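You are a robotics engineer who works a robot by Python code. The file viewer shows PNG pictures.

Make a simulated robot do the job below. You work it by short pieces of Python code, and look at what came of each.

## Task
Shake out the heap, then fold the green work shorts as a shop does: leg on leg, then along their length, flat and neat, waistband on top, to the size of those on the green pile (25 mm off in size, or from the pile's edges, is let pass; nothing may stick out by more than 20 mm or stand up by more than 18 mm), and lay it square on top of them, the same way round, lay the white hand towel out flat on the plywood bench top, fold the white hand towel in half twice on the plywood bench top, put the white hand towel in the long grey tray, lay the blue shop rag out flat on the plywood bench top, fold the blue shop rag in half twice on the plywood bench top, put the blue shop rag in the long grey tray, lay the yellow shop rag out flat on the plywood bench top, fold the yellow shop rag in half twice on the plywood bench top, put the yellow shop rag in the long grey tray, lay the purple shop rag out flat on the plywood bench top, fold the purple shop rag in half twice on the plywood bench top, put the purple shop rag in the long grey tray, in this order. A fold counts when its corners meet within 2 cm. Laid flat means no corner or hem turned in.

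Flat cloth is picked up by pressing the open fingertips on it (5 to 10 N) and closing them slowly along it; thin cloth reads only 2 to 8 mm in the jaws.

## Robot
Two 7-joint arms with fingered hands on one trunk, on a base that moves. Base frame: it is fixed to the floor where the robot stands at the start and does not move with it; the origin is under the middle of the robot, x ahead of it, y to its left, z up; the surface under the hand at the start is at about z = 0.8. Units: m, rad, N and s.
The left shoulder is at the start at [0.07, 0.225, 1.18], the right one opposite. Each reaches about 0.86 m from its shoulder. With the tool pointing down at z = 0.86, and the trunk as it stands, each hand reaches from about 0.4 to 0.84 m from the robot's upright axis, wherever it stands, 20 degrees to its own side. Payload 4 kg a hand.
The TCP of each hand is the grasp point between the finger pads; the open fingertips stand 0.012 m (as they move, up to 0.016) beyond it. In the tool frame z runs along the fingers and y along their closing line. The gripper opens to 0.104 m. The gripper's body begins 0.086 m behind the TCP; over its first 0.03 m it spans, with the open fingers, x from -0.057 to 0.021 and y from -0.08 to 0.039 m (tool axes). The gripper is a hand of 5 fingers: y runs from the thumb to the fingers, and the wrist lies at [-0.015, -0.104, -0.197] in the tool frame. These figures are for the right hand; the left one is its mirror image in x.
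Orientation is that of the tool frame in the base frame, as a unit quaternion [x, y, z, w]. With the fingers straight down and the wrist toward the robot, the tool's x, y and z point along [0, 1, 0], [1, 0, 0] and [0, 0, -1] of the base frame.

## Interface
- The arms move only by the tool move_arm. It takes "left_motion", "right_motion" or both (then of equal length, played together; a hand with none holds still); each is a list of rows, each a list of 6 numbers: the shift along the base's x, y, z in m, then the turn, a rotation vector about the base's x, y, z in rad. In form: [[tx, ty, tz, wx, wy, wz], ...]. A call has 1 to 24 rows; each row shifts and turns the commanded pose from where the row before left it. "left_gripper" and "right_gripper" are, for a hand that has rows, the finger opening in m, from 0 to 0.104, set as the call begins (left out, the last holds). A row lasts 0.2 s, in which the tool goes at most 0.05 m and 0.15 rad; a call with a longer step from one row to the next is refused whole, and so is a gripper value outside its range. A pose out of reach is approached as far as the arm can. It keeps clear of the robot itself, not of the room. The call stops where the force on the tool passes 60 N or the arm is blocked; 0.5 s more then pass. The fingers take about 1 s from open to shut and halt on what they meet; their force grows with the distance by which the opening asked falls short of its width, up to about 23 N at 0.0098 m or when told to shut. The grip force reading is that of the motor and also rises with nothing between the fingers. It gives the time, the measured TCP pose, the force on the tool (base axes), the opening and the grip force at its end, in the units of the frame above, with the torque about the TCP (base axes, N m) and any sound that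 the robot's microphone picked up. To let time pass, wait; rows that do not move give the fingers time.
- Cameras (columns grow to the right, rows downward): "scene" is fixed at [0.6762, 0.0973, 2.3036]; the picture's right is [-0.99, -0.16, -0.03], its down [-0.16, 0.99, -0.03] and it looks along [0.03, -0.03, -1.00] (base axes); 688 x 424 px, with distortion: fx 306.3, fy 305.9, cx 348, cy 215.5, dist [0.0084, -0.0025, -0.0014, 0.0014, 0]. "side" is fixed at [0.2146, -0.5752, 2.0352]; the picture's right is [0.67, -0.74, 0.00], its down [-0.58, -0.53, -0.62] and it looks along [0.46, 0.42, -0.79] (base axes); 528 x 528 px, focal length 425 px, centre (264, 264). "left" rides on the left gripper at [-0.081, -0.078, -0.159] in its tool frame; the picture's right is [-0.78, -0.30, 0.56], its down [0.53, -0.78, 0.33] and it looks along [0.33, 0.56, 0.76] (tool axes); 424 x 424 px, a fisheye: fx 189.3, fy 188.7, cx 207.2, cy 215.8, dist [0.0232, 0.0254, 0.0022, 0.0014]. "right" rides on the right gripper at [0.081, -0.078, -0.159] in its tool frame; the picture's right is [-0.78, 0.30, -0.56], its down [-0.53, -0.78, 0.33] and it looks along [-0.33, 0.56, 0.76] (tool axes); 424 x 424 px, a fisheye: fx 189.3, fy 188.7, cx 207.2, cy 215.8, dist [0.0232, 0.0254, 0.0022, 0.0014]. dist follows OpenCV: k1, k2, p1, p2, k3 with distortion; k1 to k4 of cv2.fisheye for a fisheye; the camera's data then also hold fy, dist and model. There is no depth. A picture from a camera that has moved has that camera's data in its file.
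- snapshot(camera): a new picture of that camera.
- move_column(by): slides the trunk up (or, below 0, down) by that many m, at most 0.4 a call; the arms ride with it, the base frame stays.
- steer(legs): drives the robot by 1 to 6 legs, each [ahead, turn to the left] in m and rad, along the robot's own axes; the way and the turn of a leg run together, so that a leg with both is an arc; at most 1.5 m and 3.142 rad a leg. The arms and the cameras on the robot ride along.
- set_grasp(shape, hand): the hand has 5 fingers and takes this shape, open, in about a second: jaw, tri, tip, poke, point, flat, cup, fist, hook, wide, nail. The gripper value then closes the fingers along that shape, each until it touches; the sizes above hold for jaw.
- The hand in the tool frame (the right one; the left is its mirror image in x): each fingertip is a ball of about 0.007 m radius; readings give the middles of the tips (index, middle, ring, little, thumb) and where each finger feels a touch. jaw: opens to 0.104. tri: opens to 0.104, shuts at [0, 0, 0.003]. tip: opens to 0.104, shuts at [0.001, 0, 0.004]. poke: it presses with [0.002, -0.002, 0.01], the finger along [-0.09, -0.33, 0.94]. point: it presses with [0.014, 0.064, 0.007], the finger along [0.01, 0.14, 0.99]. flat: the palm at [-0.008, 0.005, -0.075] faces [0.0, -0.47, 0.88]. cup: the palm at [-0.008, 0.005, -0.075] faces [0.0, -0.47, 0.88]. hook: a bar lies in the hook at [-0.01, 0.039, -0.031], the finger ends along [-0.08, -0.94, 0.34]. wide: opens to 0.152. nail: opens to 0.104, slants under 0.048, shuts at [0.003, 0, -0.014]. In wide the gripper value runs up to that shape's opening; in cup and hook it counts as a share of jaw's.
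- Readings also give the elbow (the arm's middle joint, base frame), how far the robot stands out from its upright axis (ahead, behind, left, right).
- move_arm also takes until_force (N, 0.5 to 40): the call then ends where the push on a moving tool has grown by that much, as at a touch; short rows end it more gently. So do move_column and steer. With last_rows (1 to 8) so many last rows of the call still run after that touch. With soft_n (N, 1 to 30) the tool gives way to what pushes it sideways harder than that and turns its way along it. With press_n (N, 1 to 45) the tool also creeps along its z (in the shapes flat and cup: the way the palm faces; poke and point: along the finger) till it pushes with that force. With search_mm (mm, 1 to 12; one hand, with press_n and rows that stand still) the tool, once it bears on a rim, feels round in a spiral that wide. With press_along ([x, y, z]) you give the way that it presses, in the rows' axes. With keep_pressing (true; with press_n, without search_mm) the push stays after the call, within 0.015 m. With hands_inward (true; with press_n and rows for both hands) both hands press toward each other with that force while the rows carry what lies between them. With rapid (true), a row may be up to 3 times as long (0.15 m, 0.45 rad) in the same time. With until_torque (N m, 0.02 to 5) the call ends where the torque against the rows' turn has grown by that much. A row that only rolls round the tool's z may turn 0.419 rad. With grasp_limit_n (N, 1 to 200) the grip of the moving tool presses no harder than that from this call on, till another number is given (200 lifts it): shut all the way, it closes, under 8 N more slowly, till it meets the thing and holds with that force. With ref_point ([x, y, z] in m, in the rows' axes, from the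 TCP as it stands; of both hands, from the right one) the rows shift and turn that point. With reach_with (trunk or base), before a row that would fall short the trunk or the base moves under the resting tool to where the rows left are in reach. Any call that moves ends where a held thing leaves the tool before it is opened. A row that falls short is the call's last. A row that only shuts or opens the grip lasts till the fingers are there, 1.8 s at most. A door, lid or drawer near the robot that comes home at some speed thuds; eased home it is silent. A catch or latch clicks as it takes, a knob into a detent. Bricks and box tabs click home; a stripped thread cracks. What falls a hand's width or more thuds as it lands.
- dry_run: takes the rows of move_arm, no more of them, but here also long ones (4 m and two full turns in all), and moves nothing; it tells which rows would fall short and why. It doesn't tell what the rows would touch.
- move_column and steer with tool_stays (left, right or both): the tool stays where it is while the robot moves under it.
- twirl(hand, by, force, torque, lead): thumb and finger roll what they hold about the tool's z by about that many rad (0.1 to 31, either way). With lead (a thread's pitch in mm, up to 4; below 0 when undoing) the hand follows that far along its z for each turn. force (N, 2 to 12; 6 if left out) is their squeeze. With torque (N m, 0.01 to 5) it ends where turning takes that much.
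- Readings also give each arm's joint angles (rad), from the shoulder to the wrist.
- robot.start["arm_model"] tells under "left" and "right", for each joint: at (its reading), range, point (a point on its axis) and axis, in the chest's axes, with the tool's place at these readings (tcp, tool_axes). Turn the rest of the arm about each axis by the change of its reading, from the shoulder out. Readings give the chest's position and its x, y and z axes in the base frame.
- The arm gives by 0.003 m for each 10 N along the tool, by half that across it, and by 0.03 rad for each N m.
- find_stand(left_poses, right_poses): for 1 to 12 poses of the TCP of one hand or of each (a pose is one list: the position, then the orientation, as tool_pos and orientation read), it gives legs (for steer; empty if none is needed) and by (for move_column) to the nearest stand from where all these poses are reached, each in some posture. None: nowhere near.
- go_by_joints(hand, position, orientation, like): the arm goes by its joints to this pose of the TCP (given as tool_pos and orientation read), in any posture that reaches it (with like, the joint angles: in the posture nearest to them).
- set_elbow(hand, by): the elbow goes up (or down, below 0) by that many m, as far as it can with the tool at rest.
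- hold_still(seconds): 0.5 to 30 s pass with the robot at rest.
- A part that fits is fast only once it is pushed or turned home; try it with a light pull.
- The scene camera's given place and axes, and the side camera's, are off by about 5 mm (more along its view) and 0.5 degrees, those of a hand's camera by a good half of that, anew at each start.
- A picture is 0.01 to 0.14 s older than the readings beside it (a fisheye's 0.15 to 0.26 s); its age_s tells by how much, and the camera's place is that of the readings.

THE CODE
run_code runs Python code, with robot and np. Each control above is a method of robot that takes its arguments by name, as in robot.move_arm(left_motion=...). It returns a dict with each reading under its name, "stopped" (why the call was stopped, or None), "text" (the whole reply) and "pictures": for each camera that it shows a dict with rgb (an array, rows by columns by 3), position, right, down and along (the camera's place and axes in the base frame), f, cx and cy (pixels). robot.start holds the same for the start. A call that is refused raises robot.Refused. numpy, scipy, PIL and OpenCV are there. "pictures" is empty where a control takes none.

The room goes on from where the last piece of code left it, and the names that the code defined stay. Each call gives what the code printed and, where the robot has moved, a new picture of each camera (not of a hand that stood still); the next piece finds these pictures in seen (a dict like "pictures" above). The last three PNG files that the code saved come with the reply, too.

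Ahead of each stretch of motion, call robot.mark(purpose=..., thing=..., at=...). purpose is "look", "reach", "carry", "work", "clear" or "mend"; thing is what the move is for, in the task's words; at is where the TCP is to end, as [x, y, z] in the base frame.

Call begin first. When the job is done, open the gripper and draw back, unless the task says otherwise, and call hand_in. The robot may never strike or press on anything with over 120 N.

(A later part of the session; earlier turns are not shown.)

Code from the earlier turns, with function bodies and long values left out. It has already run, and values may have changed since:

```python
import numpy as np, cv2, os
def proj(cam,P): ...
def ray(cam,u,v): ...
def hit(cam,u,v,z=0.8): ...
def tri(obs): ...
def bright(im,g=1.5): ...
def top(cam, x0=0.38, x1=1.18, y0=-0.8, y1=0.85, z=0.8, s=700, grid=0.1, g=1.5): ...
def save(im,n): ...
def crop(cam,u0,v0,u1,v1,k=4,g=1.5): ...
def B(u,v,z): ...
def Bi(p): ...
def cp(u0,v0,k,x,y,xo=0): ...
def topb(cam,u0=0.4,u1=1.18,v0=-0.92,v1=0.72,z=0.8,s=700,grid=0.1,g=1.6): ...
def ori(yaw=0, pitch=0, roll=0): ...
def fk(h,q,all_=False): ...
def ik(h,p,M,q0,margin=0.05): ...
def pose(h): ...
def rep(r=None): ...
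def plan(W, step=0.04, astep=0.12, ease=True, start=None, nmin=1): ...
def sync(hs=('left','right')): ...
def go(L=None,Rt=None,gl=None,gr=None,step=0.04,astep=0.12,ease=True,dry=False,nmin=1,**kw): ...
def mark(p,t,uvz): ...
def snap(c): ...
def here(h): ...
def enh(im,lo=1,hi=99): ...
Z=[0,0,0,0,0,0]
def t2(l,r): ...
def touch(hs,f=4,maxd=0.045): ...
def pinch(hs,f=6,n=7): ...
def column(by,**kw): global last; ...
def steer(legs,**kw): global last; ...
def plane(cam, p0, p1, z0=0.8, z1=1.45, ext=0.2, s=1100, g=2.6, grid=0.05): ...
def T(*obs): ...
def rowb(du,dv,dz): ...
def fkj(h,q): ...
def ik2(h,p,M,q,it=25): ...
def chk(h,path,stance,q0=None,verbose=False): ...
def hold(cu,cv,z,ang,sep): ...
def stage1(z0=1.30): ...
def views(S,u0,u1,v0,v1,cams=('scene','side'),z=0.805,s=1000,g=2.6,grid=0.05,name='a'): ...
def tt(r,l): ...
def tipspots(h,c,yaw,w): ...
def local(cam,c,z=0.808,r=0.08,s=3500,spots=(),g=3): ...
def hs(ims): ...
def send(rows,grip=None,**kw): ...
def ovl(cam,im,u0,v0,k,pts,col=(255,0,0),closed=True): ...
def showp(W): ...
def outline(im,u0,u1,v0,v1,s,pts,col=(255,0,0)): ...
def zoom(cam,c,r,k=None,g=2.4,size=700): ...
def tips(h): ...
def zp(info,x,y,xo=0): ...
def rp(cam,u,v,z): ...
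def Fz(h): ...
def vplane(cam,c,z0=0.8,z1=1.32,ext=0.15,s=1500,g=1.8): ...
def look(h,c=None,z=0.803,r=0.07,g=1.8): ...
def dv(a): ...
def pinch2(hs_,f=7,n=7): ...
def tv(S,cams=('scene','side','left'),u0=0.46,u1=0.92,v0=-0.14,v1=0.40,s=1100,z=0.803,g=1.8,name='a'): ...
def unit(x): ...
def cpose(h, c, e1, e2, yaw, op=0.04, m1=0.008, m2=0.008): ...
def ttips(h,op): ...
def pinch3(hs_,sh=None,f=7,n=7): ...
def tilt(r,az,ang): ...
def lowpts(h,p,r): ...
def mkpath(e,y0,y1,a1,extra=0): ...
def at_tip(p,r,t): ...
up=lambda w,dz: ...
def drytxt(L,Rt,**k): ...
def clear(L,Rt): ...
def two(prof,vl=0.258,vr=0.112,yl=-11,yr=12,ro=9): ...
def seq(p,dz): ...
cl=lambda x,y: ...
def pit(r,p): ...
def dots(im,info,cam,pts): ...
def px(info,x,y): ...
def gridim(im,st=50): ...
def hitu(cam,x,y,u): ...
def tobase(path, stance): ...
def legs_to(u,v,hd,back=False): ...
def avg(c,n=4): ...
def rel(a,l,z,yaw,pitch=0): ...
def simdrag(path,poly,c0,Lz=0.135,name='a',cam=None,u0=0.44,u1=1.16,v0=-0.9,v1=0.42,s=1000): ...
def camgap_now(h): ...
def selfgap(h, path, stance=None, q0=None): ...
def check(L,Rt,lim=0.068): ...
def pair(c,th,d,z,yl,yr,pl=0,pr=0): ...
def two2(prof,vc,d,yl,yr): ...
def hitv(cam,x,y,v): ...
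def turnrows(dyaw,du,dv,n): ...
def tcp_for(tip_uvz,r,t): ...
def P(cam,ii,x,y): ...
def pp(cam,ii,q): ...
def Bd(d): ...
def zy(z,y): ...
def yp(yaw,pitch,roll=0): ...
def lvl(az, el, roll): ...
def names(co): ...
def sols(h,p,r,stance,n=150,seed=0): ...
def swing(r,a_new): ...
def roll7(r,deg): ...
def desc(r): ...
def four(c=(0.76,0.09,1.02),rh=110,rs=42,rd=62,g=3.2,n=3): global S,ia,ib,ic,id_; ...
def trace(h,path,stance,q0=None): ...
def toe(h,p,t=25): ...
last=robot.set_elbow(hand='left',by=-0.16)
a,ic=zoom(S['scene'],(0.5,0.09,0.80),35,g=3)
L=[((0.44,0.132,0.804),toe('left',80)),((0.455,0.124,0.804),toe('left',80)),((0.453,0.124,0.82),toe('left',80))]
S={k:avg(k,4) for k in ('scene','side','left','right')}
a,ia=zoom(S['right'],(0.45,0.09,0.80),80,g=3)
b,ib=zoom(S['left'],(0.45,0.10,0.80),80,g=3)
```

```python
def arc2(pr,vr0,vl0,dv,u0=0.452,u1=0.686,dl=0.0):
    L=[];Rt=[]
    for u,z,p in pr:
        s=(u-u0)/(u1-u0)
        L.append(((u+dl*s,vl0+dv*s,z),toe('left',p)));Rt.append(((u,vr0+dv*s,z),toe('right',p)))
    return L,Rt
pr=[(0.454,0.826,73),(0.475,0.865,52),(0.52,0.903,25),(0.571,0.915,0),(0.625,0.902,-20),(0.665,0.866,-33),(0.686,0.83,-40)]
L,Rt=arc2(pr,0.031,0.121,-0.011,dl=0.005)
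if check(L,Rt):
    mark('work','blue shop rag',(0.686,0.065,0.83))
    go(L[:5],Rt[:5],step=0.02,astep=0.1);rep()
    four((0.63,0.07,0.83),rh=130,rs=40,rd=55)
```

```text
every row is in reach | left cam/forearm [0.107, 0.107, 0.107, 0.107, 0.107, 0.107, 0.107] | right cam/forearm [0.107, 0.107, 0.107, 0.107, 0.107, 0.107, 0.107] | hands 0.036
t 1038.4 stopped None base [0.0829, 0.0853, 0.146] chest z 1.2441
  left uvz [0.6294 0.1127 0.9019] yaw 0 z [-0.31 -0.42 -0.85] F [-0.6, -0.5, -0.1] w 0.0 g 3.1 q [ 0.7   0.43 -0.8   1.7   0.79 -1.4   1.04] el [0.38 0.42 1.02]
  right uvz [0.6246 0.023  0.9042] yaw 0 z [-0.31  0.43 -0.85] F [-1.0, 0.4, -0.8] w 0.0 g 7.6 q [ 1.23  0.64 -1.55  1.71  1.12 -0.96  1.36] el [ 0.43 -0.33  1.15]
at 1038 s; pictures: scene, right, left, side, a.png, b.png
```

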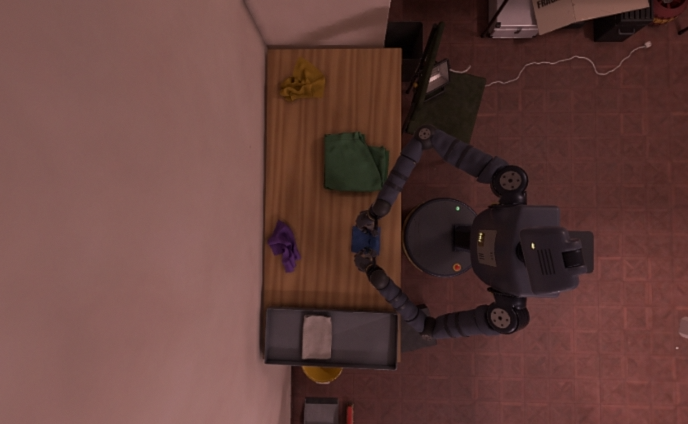

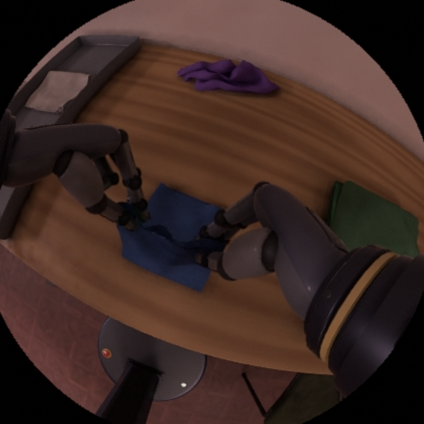

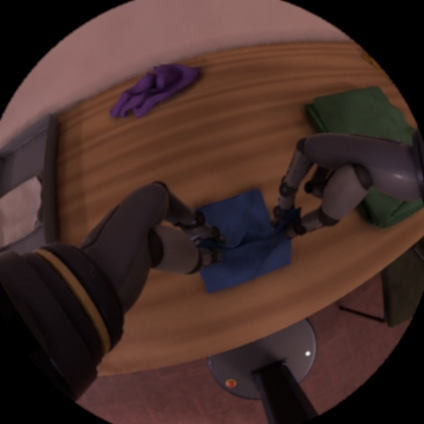

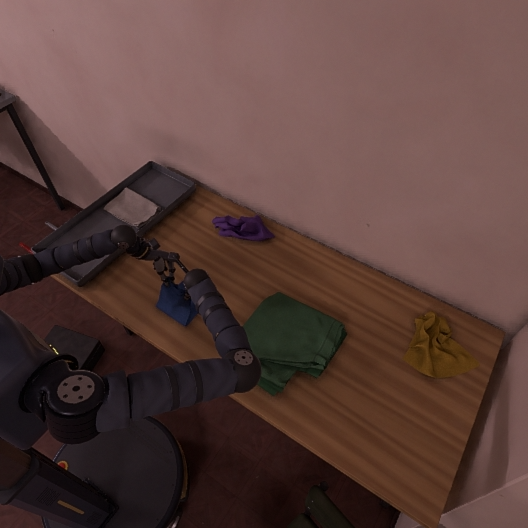

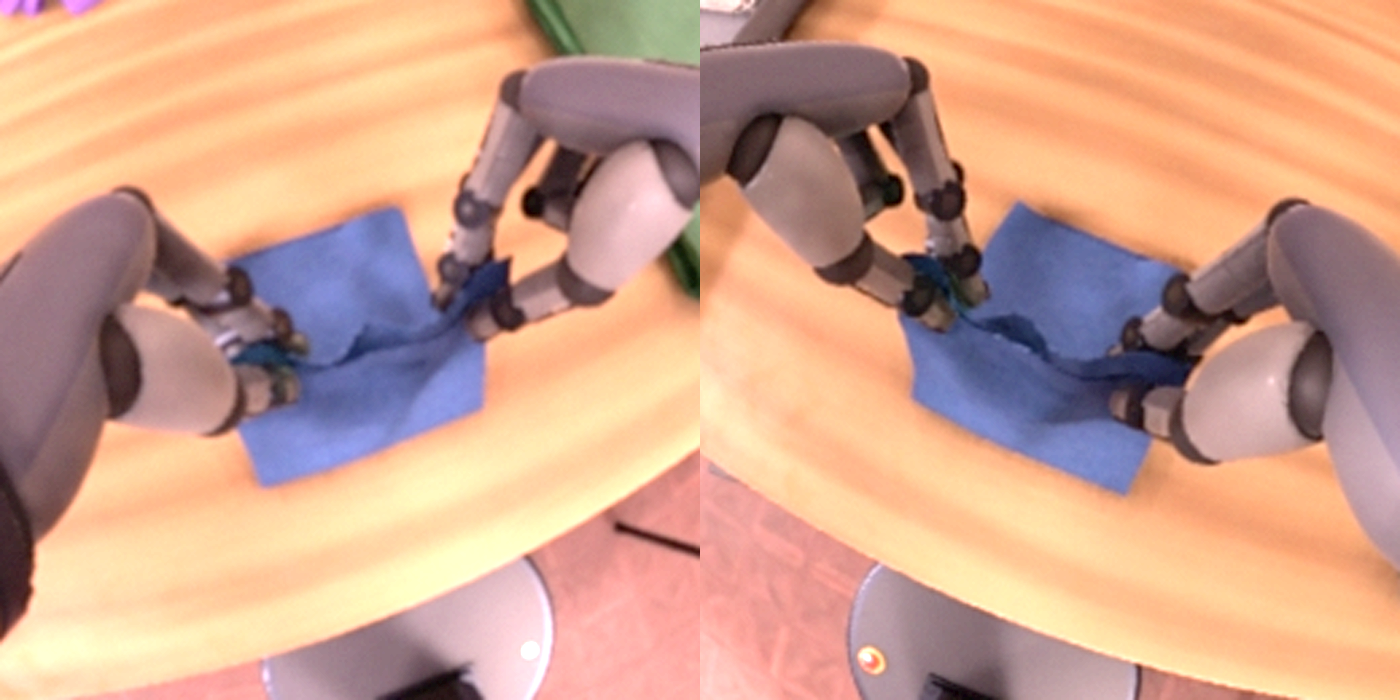

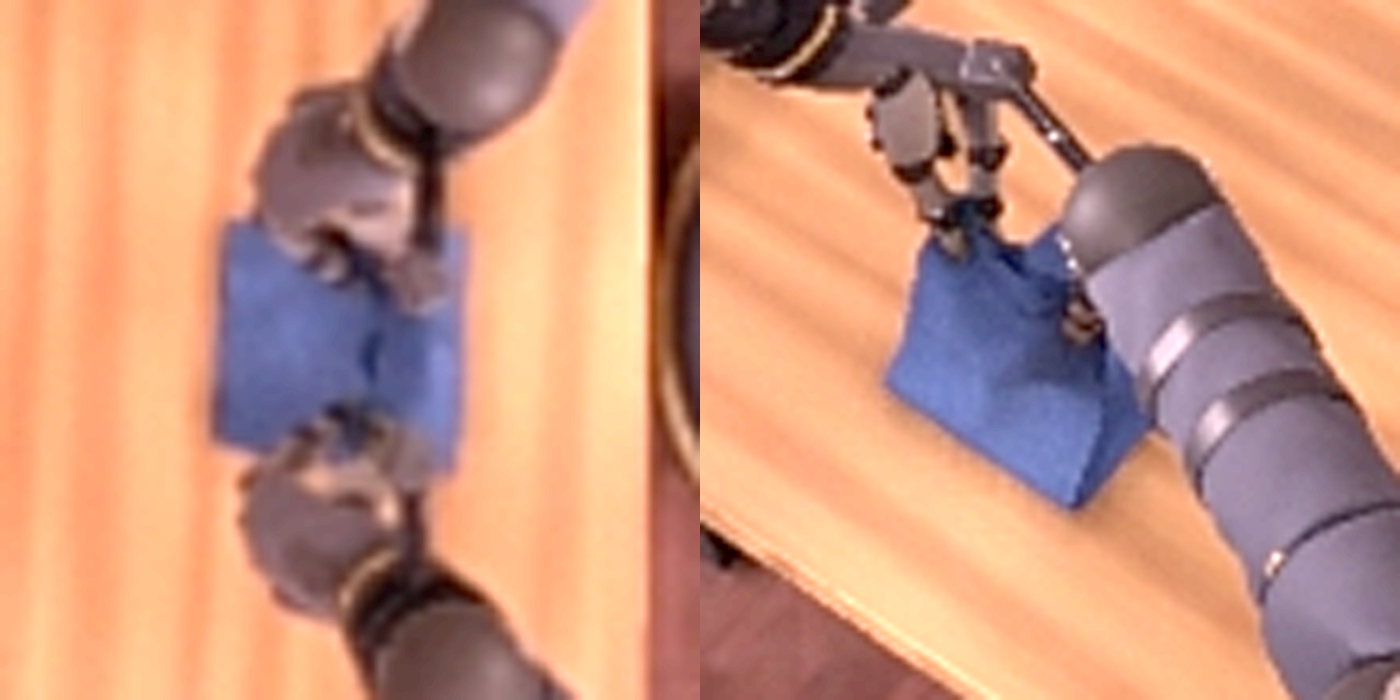

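```python
print('fold L',T(P(S['left'],ia,264,488),P(S['right'],ib,212,397)),'fold R',T(P(S['left'],ia,484,408),P(S['right'],ib,427,495)))
print('far R',Bi(hit(S['left'],*px(ia,402,207),0.804)).round(4),Bi(hit(S['scene'],*px(ic,222,222),0.804)).round(4))
print('far L',T(P(S['right'],ib,318,202),P(S['scene'],ic,213,440)),Bi(hit(S['right'],*px(ib,318,202),0.815)).round(4))
print('held R corner',hitv(S['left'],*px(ia,511,256),0.008).round(4),'held L',hitv(S['right'],*px(ib,204,257),0.128).round(4))
```

```text
fold L (array([0.5764, 0.1387, 0.8162]), array([0.0002, 0.0002])) fold R (array([0.5701, 0.0052, 0.8059]), array([0.0004, 0.0004]))
far R [0.7019 0.0028 0.804 ] [ 0.7034 -0.      0.804 ]
far L (array([0.7059, 0.122 , 0.8238]), array([0.0024, 0.0024])) [0.7074 0.1269 0.815 ]
held R corner [0.6363 0.008  0.914 ] held L [0.6369 0.128  0.9125]
at 1038 s; pictures: none, as the robot has not moved
```

```python
L,Rt=arc2([(0.66,0.868,-34),(0.678,0.846,-41),(0.686,0.832,-45)],0.031,0.121,-0.010,dl=0.005)
if check(L,Rt):
    go(L,Rt,step=0.015,astep=0.1);rep()
    four((0.65,0.07,0.82),rh=110,rs=36,rd=50)
```

```text
every row is in reach | left cam/forearm [0.107, 0.107, 0.107] | right cam/forearm [0.107, 0.107, 0.107] | hands 0.036
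t 1040.6 stopped None base [0.0829, 0.0853, 0.146] chest z 1.244
  left uvz [0.6907 0.111  0.8323] yaw 0 z [-0.64 -0.42 -0.65] F [0.0, -1.3, -1.0] w 0.0 g 3.7 q [ 0.97  0.1  -0.79  0.7   1.03 -1.44  0.65] el [0.45 0.31 1.07]
  right uvz [0.6844 0.0211 0.8342] yaw 0 z [-0.64  0.42 -0.64] F [0.0, 0.4, -0.4] w 0.0 g 7.5 q [ 1.17  0.22 -1.45  0.74  1.65 -1.22  0.7 ] el [ 0.47 -0.21  1.12]
at 1041 s; pictures: scene, right, left, side, a.png, b.png
```

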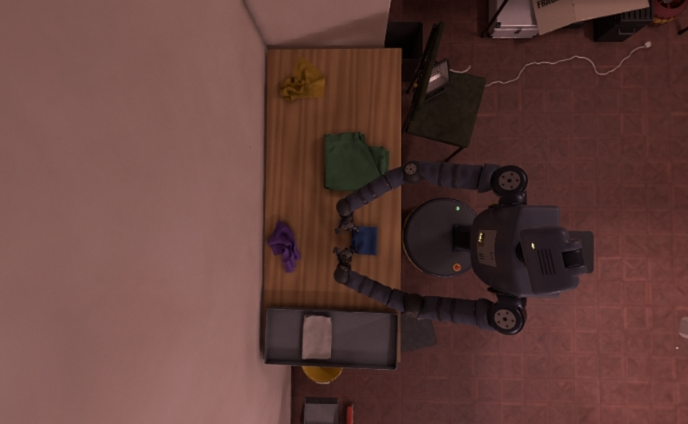

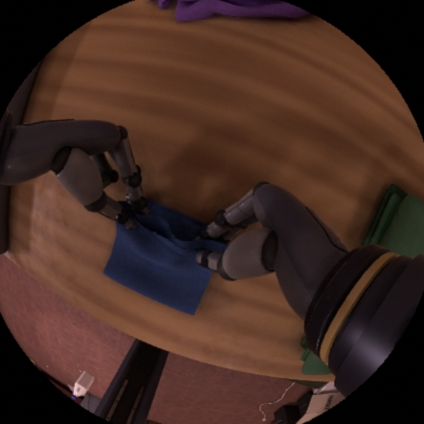

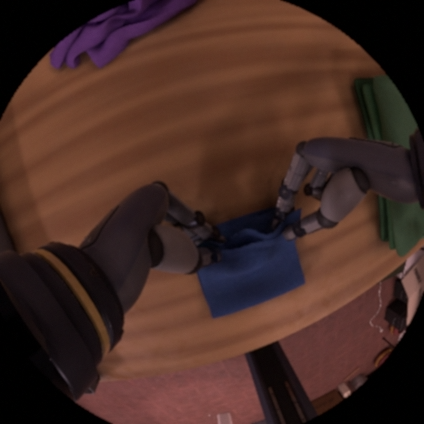

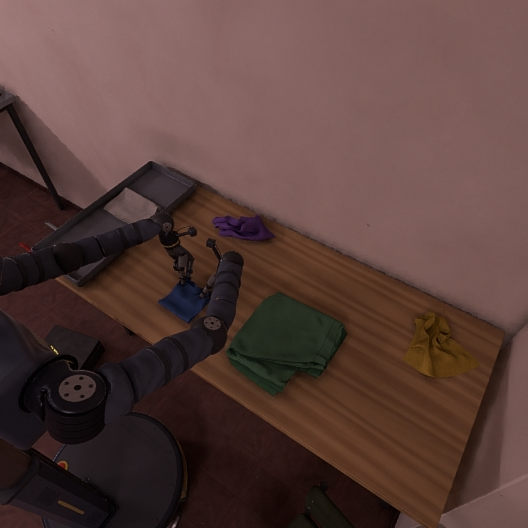

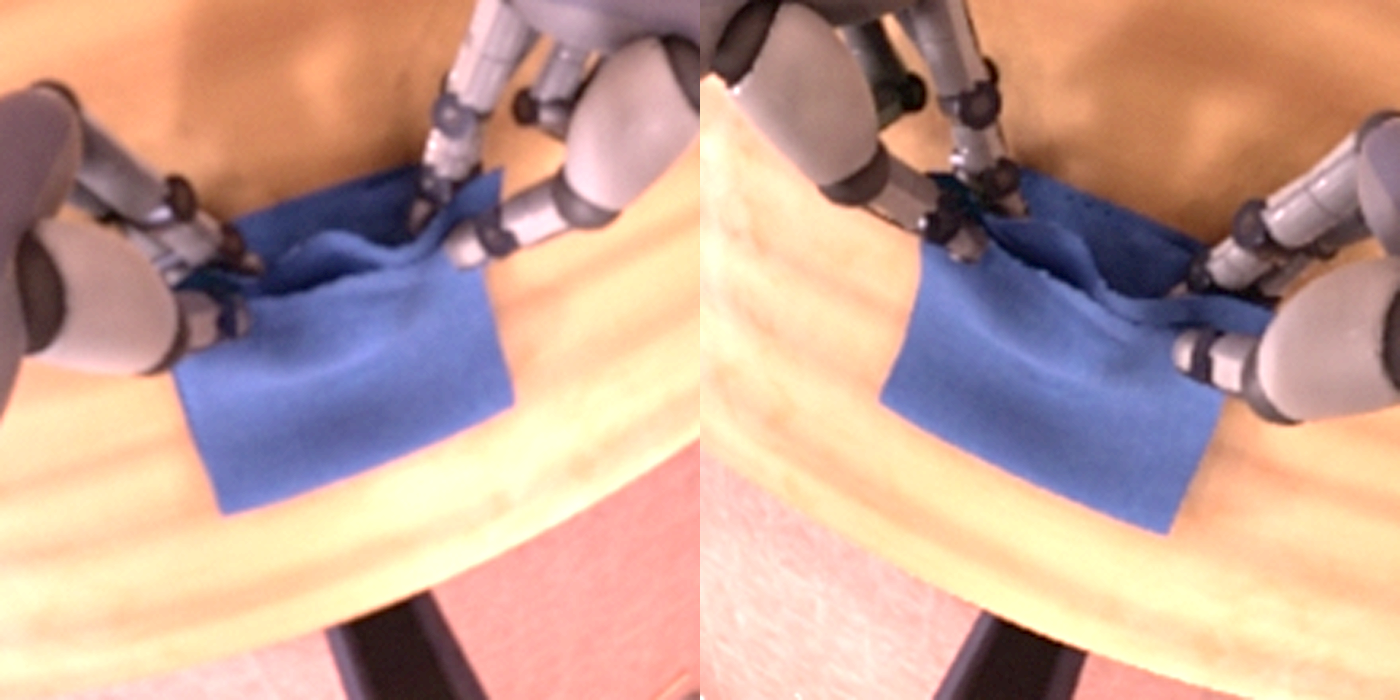

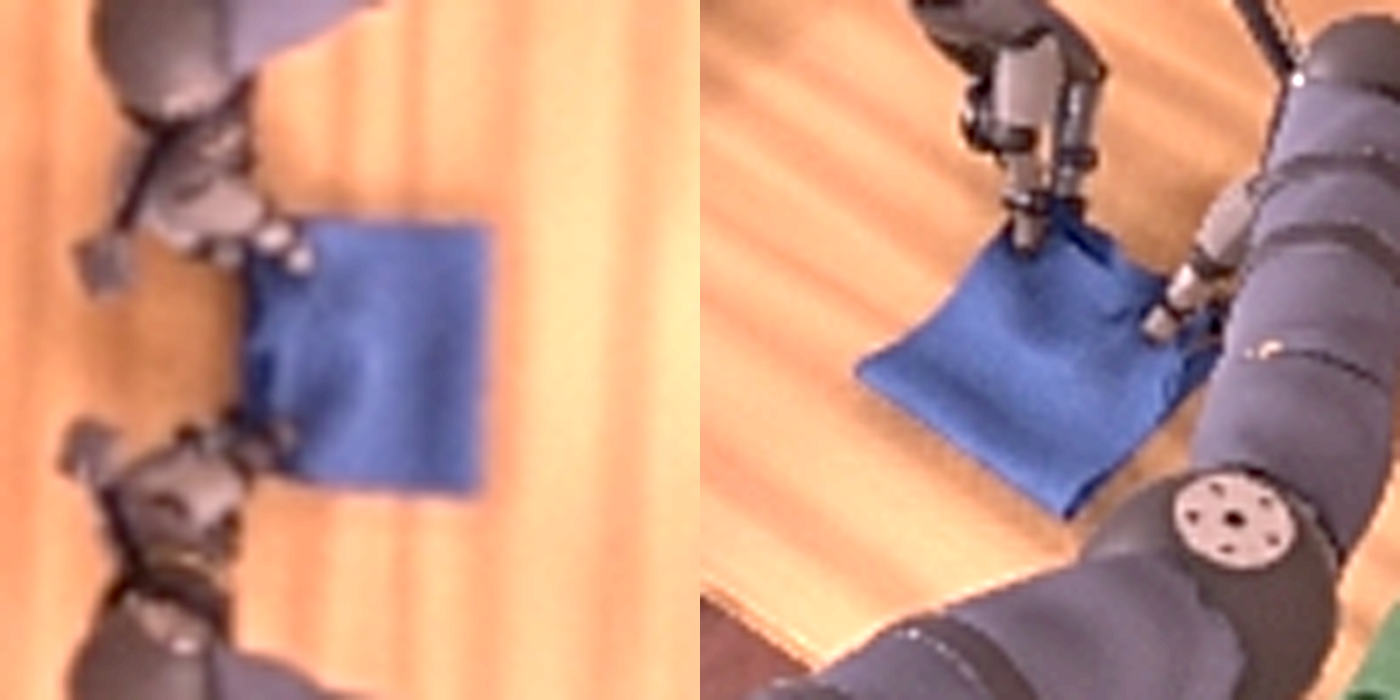

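```python
print('fold L',T(P(S['left'],ia,222,516),P(S['right'],ib,180,400)),'fold R',T(P(S['left'],ia,514,402),P(S['right'],ib,470,535)))
print('far edge',Bi(hit(S['left'],*px(ia,330,188),0.806)).round(4),Bi(hit(S['right'],*px(ib,420,205),0.806)).round(4))
L=[((0.712,0.119,0.838),toe('left',-45)),((0.73,0.135,0.865),toe('left',-35)),((0.72,0.15,0.91),toe('left',-15))]
Rt=[((0.706,0.013,0.838),toe('right',-45)),((0.725,-0.003,0.865),toe('right',-35)),((0.715,-0.02,0.91),toe('right',-15))]
if check(L,Rt):
    mark('clear','blue shop rag',(0.72,0.065,0.91))
    send({'left':[Z]*3,'right':[Z]*3},{'left':0.022,'right':0.022})
    go(L,Rt,step=0.015);rep()
    four((0.64,0.07,0.81),rh=80,rs=30,rd=42,n=5)
```

```text
fold L (array([0.5892, 0.1406, 0.8128]), array([0.001, 0.001])) fold R (array([0.5793, 0.0014, 0.8059]), array([0.0022, 0.0022]))
far edge [0.7074 0.0579 0.806 ] [0.7075 0.0642 0.806 ]
every row is in reach | left cam/forearm [0.107, 0.107, 0.107] | right cam/forearm [0.107, 0.107, 0.107] | hands 0.044
t 1044.4 stopped None base [0.0829, 0.0853, 0.146] chest z 1.2441
  left uvz [0.7206 0.1493 0.9081] yaw 0 z [-0.23 -0.42 -0.88] F [0.2, 0.6, 0.1] w 0.0206 g 0.1 q [ 0.83  0.41 -0.78  1.4   0.85 -1.25  0.83] el [0.41 0.41 1.04]
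  right uvz [ 0.7162 -0.0198  0.9073] yaw 0 z [-0.23  0.43 -0.87] F [-0.2, 0.6, 0.2] w 0.0231 g 0.1 q [ 1.25  0.6  -1.52  1.4   1.27 -0.85  1.04] el [ 0.44 -0.32  1.16]
at 1044 s; pictures: scene, right, left, side, a.png, b.png
```

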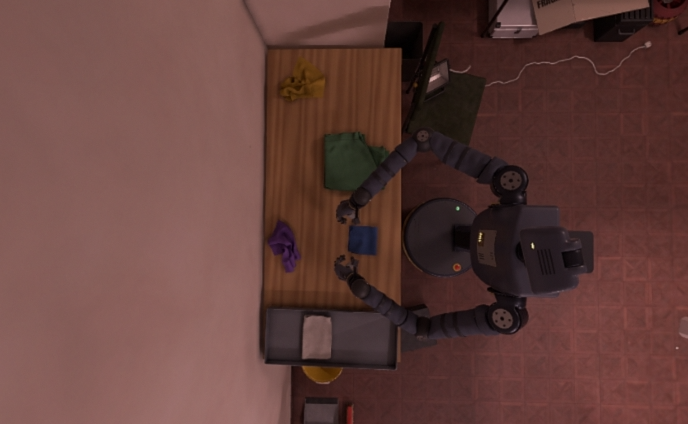

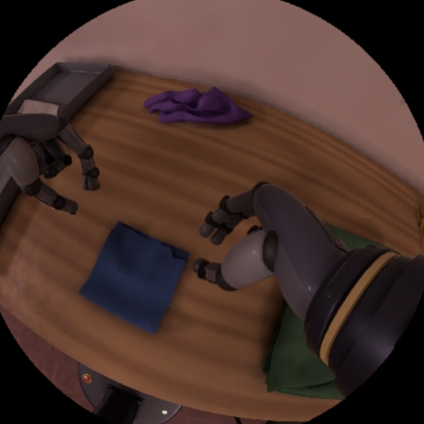

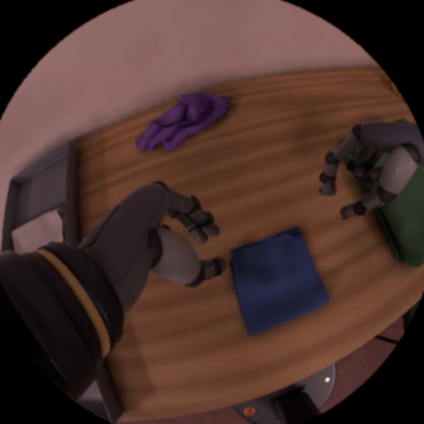

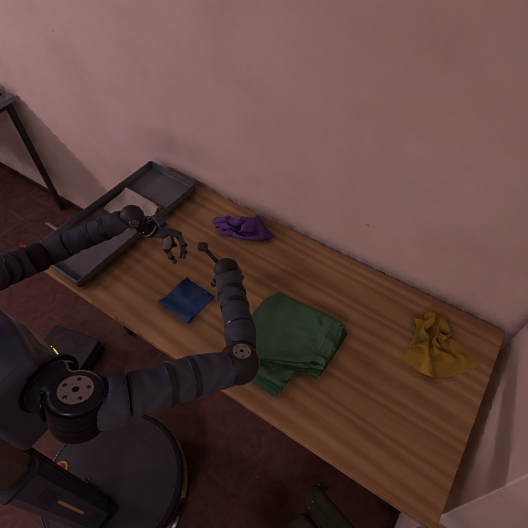

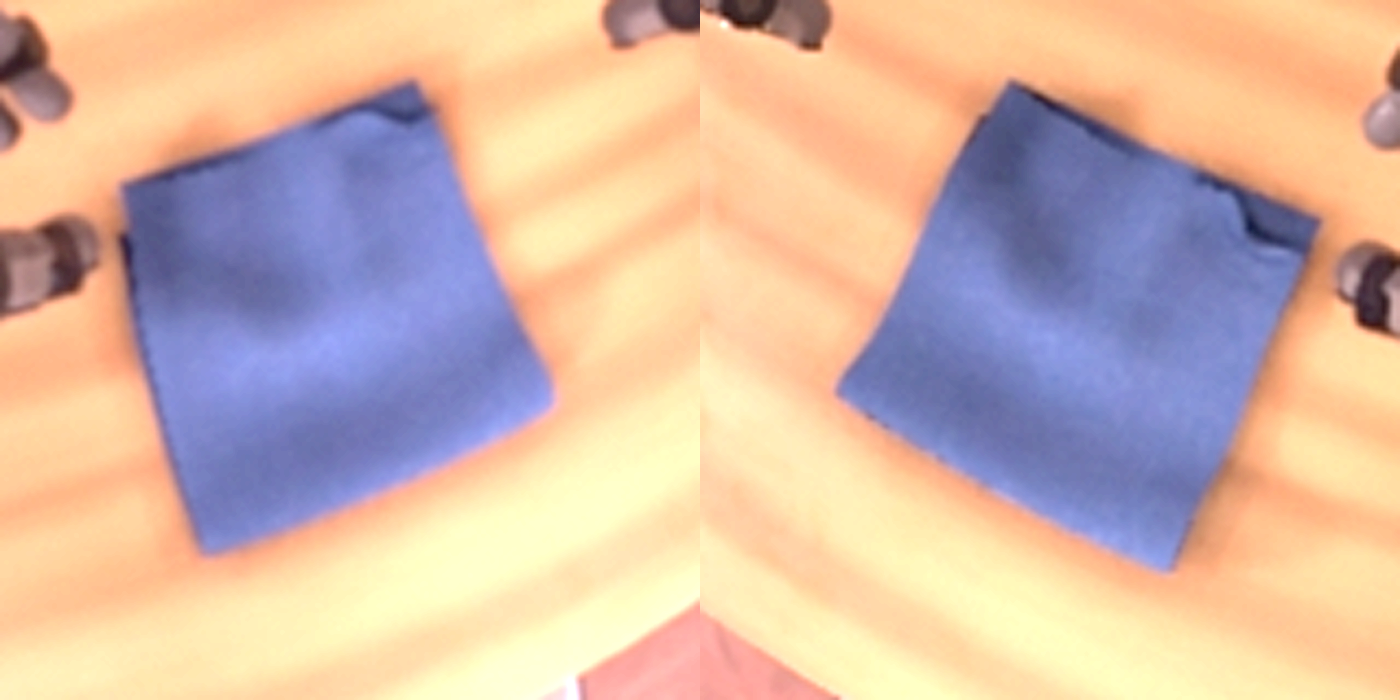

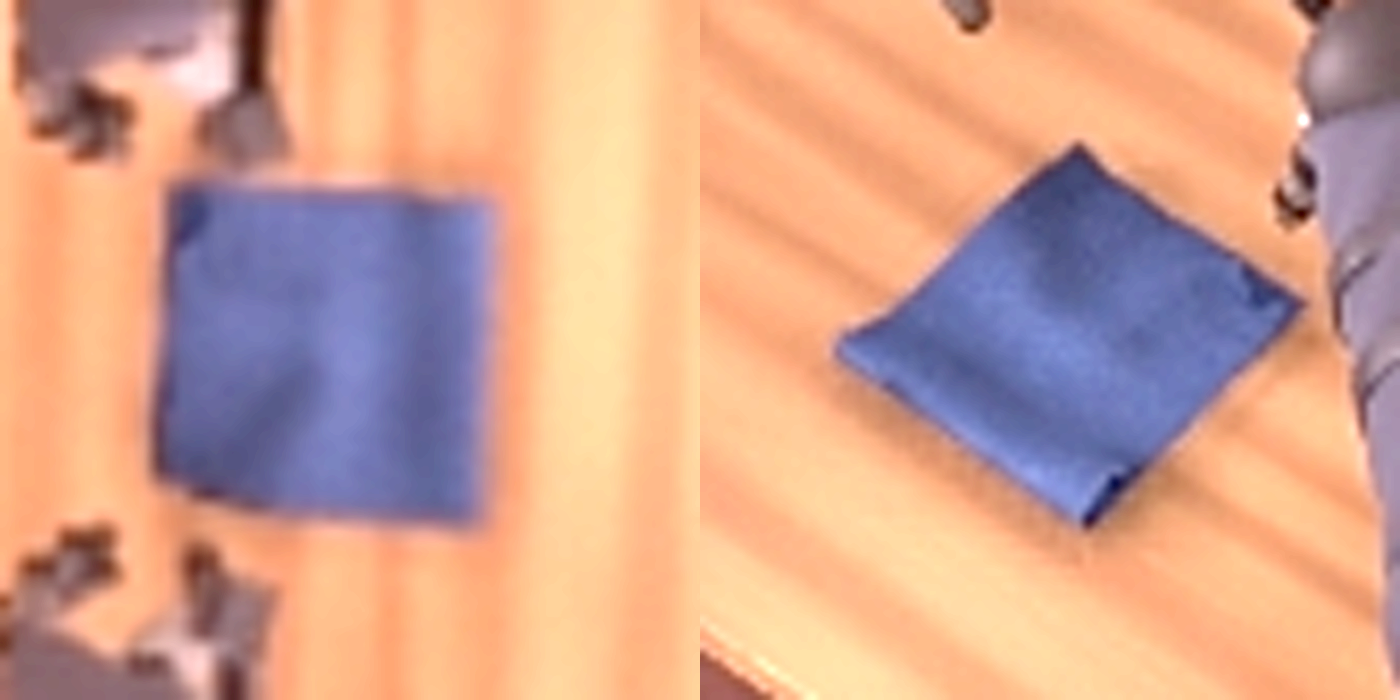

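```python
S={k:avg(k,10) for k in ('scene','side','left','right')}
c=(0.705,0.01,0.81)
a,ia=zoom(S['left'],c,20,g=3,size=560);b,ib=zoom(S['right'],c,20,g=3,size=560);d,id_=zoom(S['side'],c,12,g=3,size=560);save(hs([a,b,d]),'a')
c=(0.71,0.125,0.82)
a,ja=zoom(S['left'],c,20,g=3,size=560);b,jb=zoom(S['right'],c,20,g=3,size=560);d,jd=zoom(S['side'],c,12,g=3,size=560);save(hs([a,b,d]),'b')
tv(S,cams=('scene','left','right'),u0=0.55,u1=0.75,v0=-0.03,v1=0.17,s=2800,z=0.808,name='c')
```

```text
at 1044 s; pictures: a.png, b.png, c.png
```

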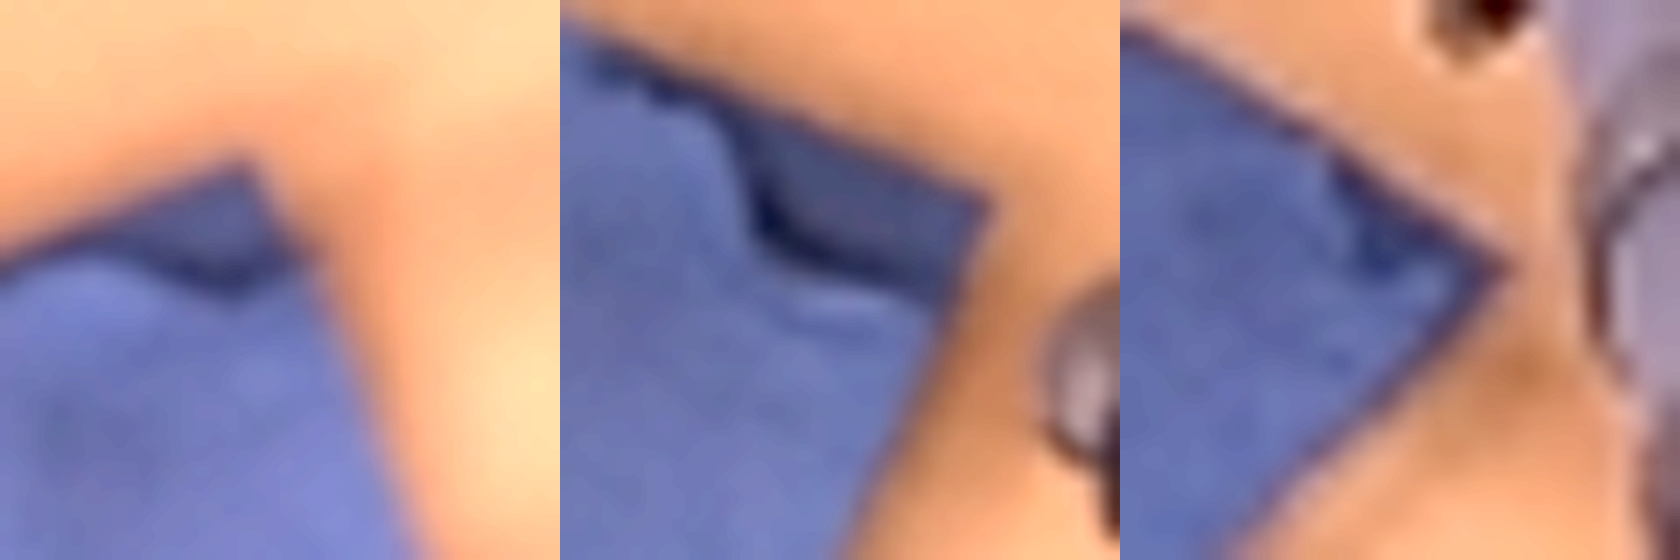

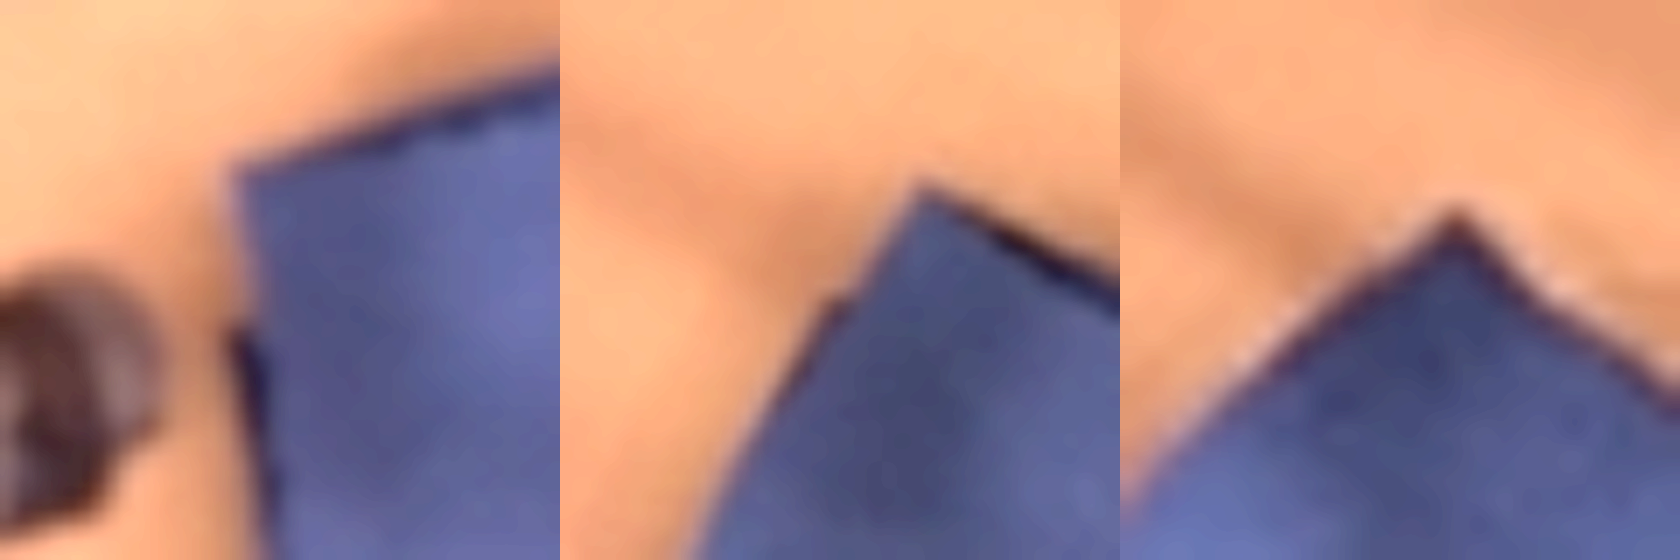

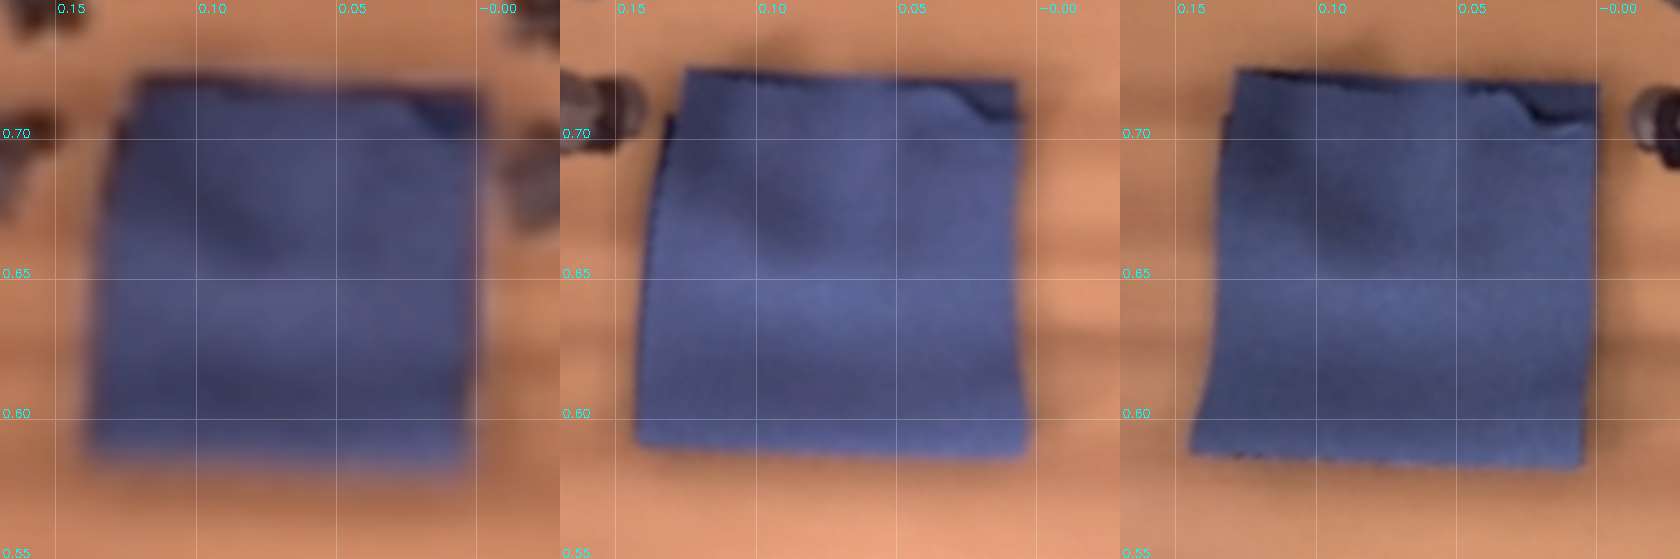

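```python
print('top L',T(P(S['left'],ja,232,175),P(S['right'],jb,365,182)))
print('bot L',T(P(S['left'],ja,226,325),P(S['right'],jb,270,295)))
print('2nd R',T(P(S['left'],ia,245,152),P(S['right'],ib,435,202)))
print('top R',T(P(S['left'],ia,308,262),P(S['right'],ib,378,312)))
print('top R notch',T(P(S['left'],ia,228,305),P(S['right'],ib,215,262)))
print('top bulge',T(P(S['left'],ia,100,252),P(S['right'],ib,140,110)))
a,ka=zoom(S['left'],(0.72,0.065,0.81),48,g=3,size=800);b,kb=zoom(S['right'],(0.72,0.065,0.81),48,g=3,size=800);save(hs([a,b]),'a')
```

```text
top L (array([0.7248, 0.1253, 0.8138]), array([0.0002, 0.0002]))
bot L (array([0.7092, 0.1316, 0.8112]), array([0.0005, 0.0005]))
2nd R (array([ 7.227e-01, -4.000e-04,  7.916e-01]), array([0.001, 0.001]))
top R (array([0.7072, 0.001 , 0.7978]), array([0.0004, 0.0004]))
top R notch (array([0.7054, 0.0187, 0.811 ]), array([0.0007, 0.0007]))
top bulge (array([0.7171, 0.032 , 0.8146]), array([0.0001, 0.0001]))
at 1044 s; pictures: a.png
```

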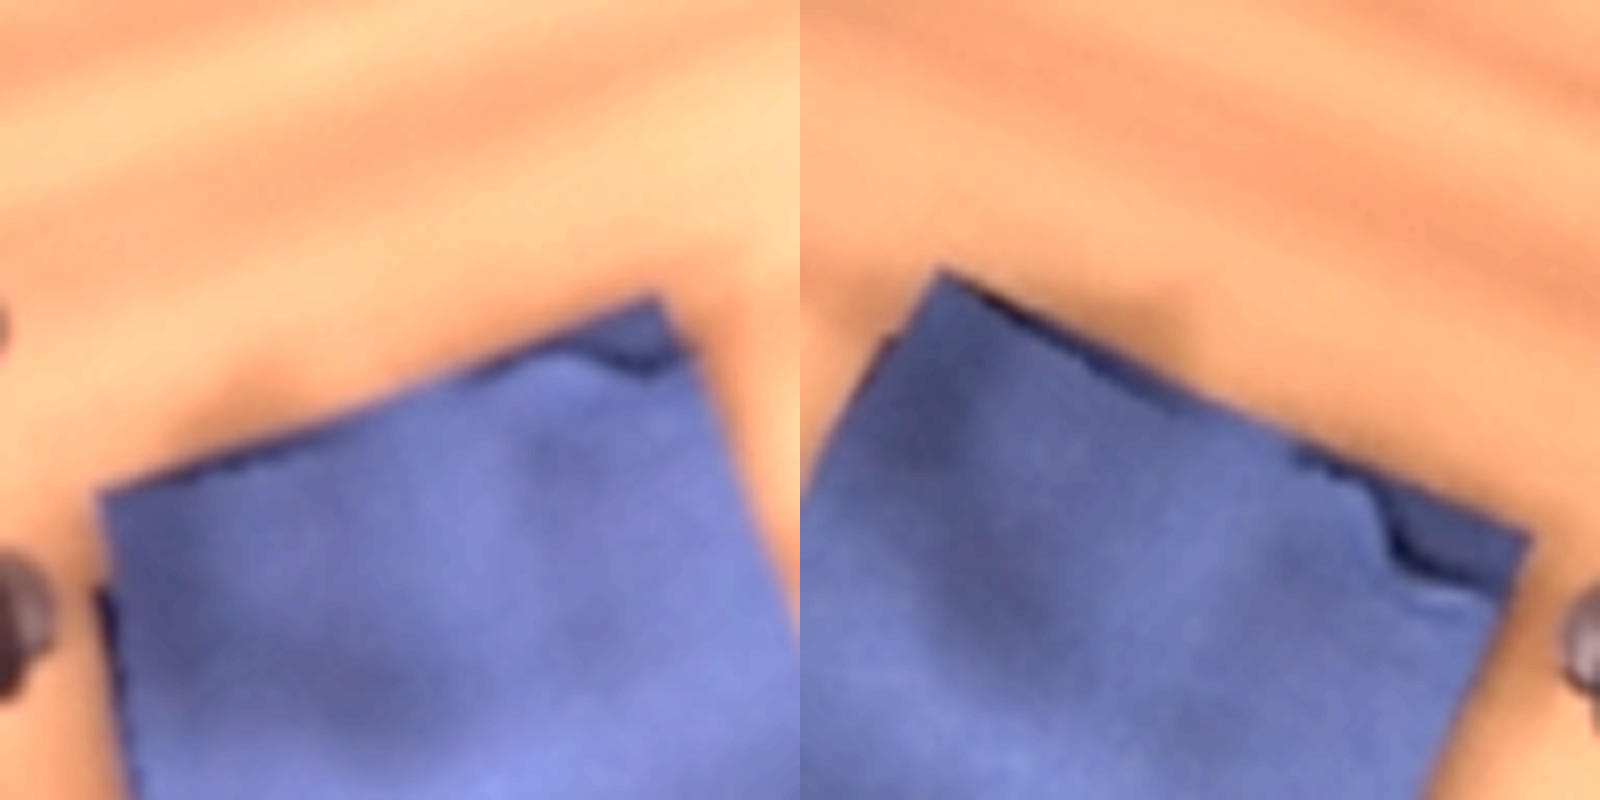

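```python
L=[((0.69,0.11,0.89),toe('left',-5,12)),((0.655,0.07,0.85),ori(12,1)),((0.652,0.068,0.835),ori(15,1)),((0.652,0.068,0.82),ori(15,1))]
Rt=[((0.62,-0.06,0.92),toe('right',5)),((0.50,-0.05,0.90),toe('right',35)),((0.43,-0.02,0.86),toe('right',60)),((0.40,0.0,0.825),toe('right',80))]
print(check(L,Rt))
LT=[((0.652-0.08*s,0.068+0.012*s,0.815),ori(15-195*s,1)) for s in np.linspace(0,1,8)[1:]]
print(check(L+LT,Rt+[Rt[-1]]*7))
chk('left',L+LT,(0.095,0.072,-0.2,1.244),verbose=True)
```

```text
every row is in reach | left cam/forearm [0.107, 0.107, 0.107, 0.107] | right cam/forearm [0.107, 0.107, 0.107, 0.107] | hands 0.071
True
every row is in reach | left cam/forearm [0.107, 0.107, 0.107, 0.107, 0.107, 0.107, 0.107, 0.098, 0.072, 0.063, 0.068] | right cam/forearm [0.107, 0.107, 0.107, 0.107, 0.107, 0.107, 0.107, 0.107, 0.107, 0.107, 0.107] | hands 0.071
False
    left [0.69 0.11 0.89] e0.000/0.000 x0.48 m0.71 [ 0.81  0.36 -0.96  1.57  0.51 -1.3   0.99] el [0.4  0.4  1.04] wr [0.6  0.17 1.09]
    left [0.66 0.07 0.85] e0.000/0.000 x0.49 m0.47 [ 0.77  0.17 -1.15  1.53  0.13 -1.54  1.3 ] el [0.4  0.34 1.02] wr [0.55 0.06 1.05]
    left [0.65 0.07 0.84] e0.000/0.000 x0.50 m0.46 [ 0.75  0.15 -1.16  1.49  0.09 -1.54  1.35] el [0.4  0.33 1.01] wr [0.54 0.05 1.03]
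    left [0.65 0.07 0.82] e0.000/0.000 x0.50 m0.50 [ 0.74  0.15 -1.18  1.46  0.08 -1.51  1.37] el [0.39 0.33 1.01] wr [0.54 0.05 1.02]
    left [0.64 0.07 0.82] e0.000/0.000 x0.48 m0.72 [ 0.77  0.32 -1.25  1.58  0.27 -1.19  1.01] el [0.39 0.38 1.02] wr [0.54 0.11 1.01]
    left [0.63 0.07 0.82] e0.000/0.000 x0.48 m0.84 [ 0.87  0.44 -1.34  1.58  0.64 -0.88  0.51] el [0.4  0.42 1.05] wr [0.56 0.15 1.01]
    left [0.62 0.07 0.82] e0.000/0.000 x0.50 m0.88 [ 1.    0.47 -1.47  1.48  1.24 -0.71 -0.25] el [0.42 0.43 1.08] wr [0.59 0.18 1.01]
    left [0.61 0.07 0.82] e0.000/0.000 x0.54 m0.80 [ 1.02  0.4  -1.43  1.29  1.67 -0.93 -1.02] el [0.43 0.41 1.08] wr [0.63 0.18 1.01]
    left [0.59 0.08 0.82] e0.000/0.000 x0.57 m0.67 [ 1.05  0.27 -1.41  1.07  1.8  -1.26 -1.54] el [0.45 0.36 1.09] wr [0.67 0.16 1.01]
    left [0.58 0.08 0.82] e0.000/0.000 x0.60 m0.46 [ 1.1   0.11 -1.46  0.86  1.81 -1.55 -1.97] el [0.46 0.31 1.1 ] wr [0.69 0.12 1.01]
    left [0.57 0.08 0.82] e0.000/0.000 x0.61 m0.28 [ 1.15 -0.02 -1.59  0.75  1.76 -1.73 -2.35] el [0.47 0.27 1.11] wr [0.68 0.07 1.01]
at 1044 s; pictures: scene, side
```

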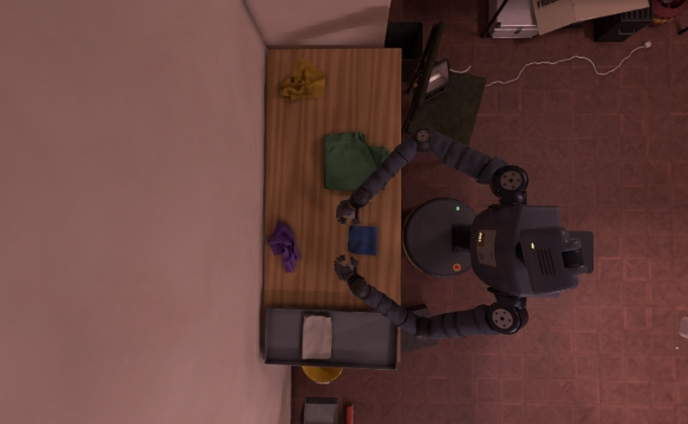

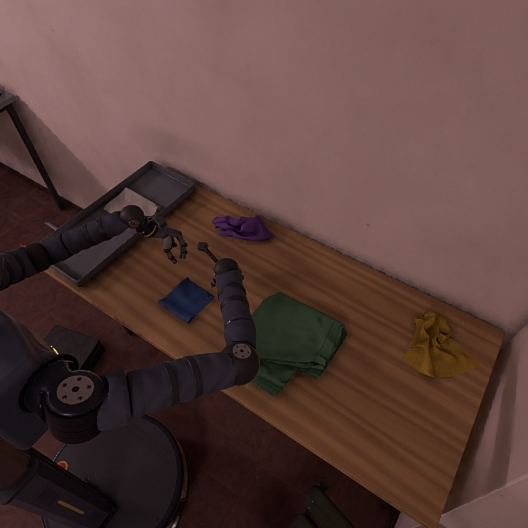

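```python
L=[((0.69,0.11,0.89),toe('left',-5,12)),((0.655,0.07,0.85),ori(18,1)),((0.652,0.066,0.832),ori(24,1)),((0.652,0.066,0.818),ori(24,1))]
if check(L,Rt):
    mark('mend','blue shop rag',(0.57,0.08,0.815))
    go(L,Rt,gl=0.058,gr=0.04,astep=0.14)
    send({'left':[Z]*5},press_n=3);print(tips('left')[[0,1,4]].round(4),last['left_mean force'])
    send({'left':turnrows(-160,-0.075,0.012,24)},press_n=3)
    rep()
S={k:avg(k,3) for k in ('scene','side','left')}
tv(S,u0=0.42,u1=0.72,v0=-0.06,v1=0.22,s=1900)
```

```text
every row is in reach | left cam/forearm [0.107, 0.107, 0.107, 0.107] | right cam/forearm [0.107, 0.107, 0.107, 0.107] | hands 0.073
[[0.6892 0.0724 0.81  ]
 [0.6825 0.0879 0.811 ]
 [0.6192 0.0518 0.8101]] [-0.06, 0.13, 1.48]
Traceback (most recent call last):
  File "code406", line 6, in <module>
    send({'left':turnrows(-160,-0.075,0.012,24)},press_n=3)
    ~~~~^^^^^^^^^^^^^^^^^^^^^^^^^^^^^^^^^^^^^^^^^^^^^^^^^^^
  File "code66", line 4, in send
    r=_send0(rows,grip,**kw)
  File "code6", line 65, in send
    last=robot.move_arm(**a,**kw)
Refused: row 12 steps farther than a row can; nothing moved
at 1049 s; pictures: scene, right, left, side
```

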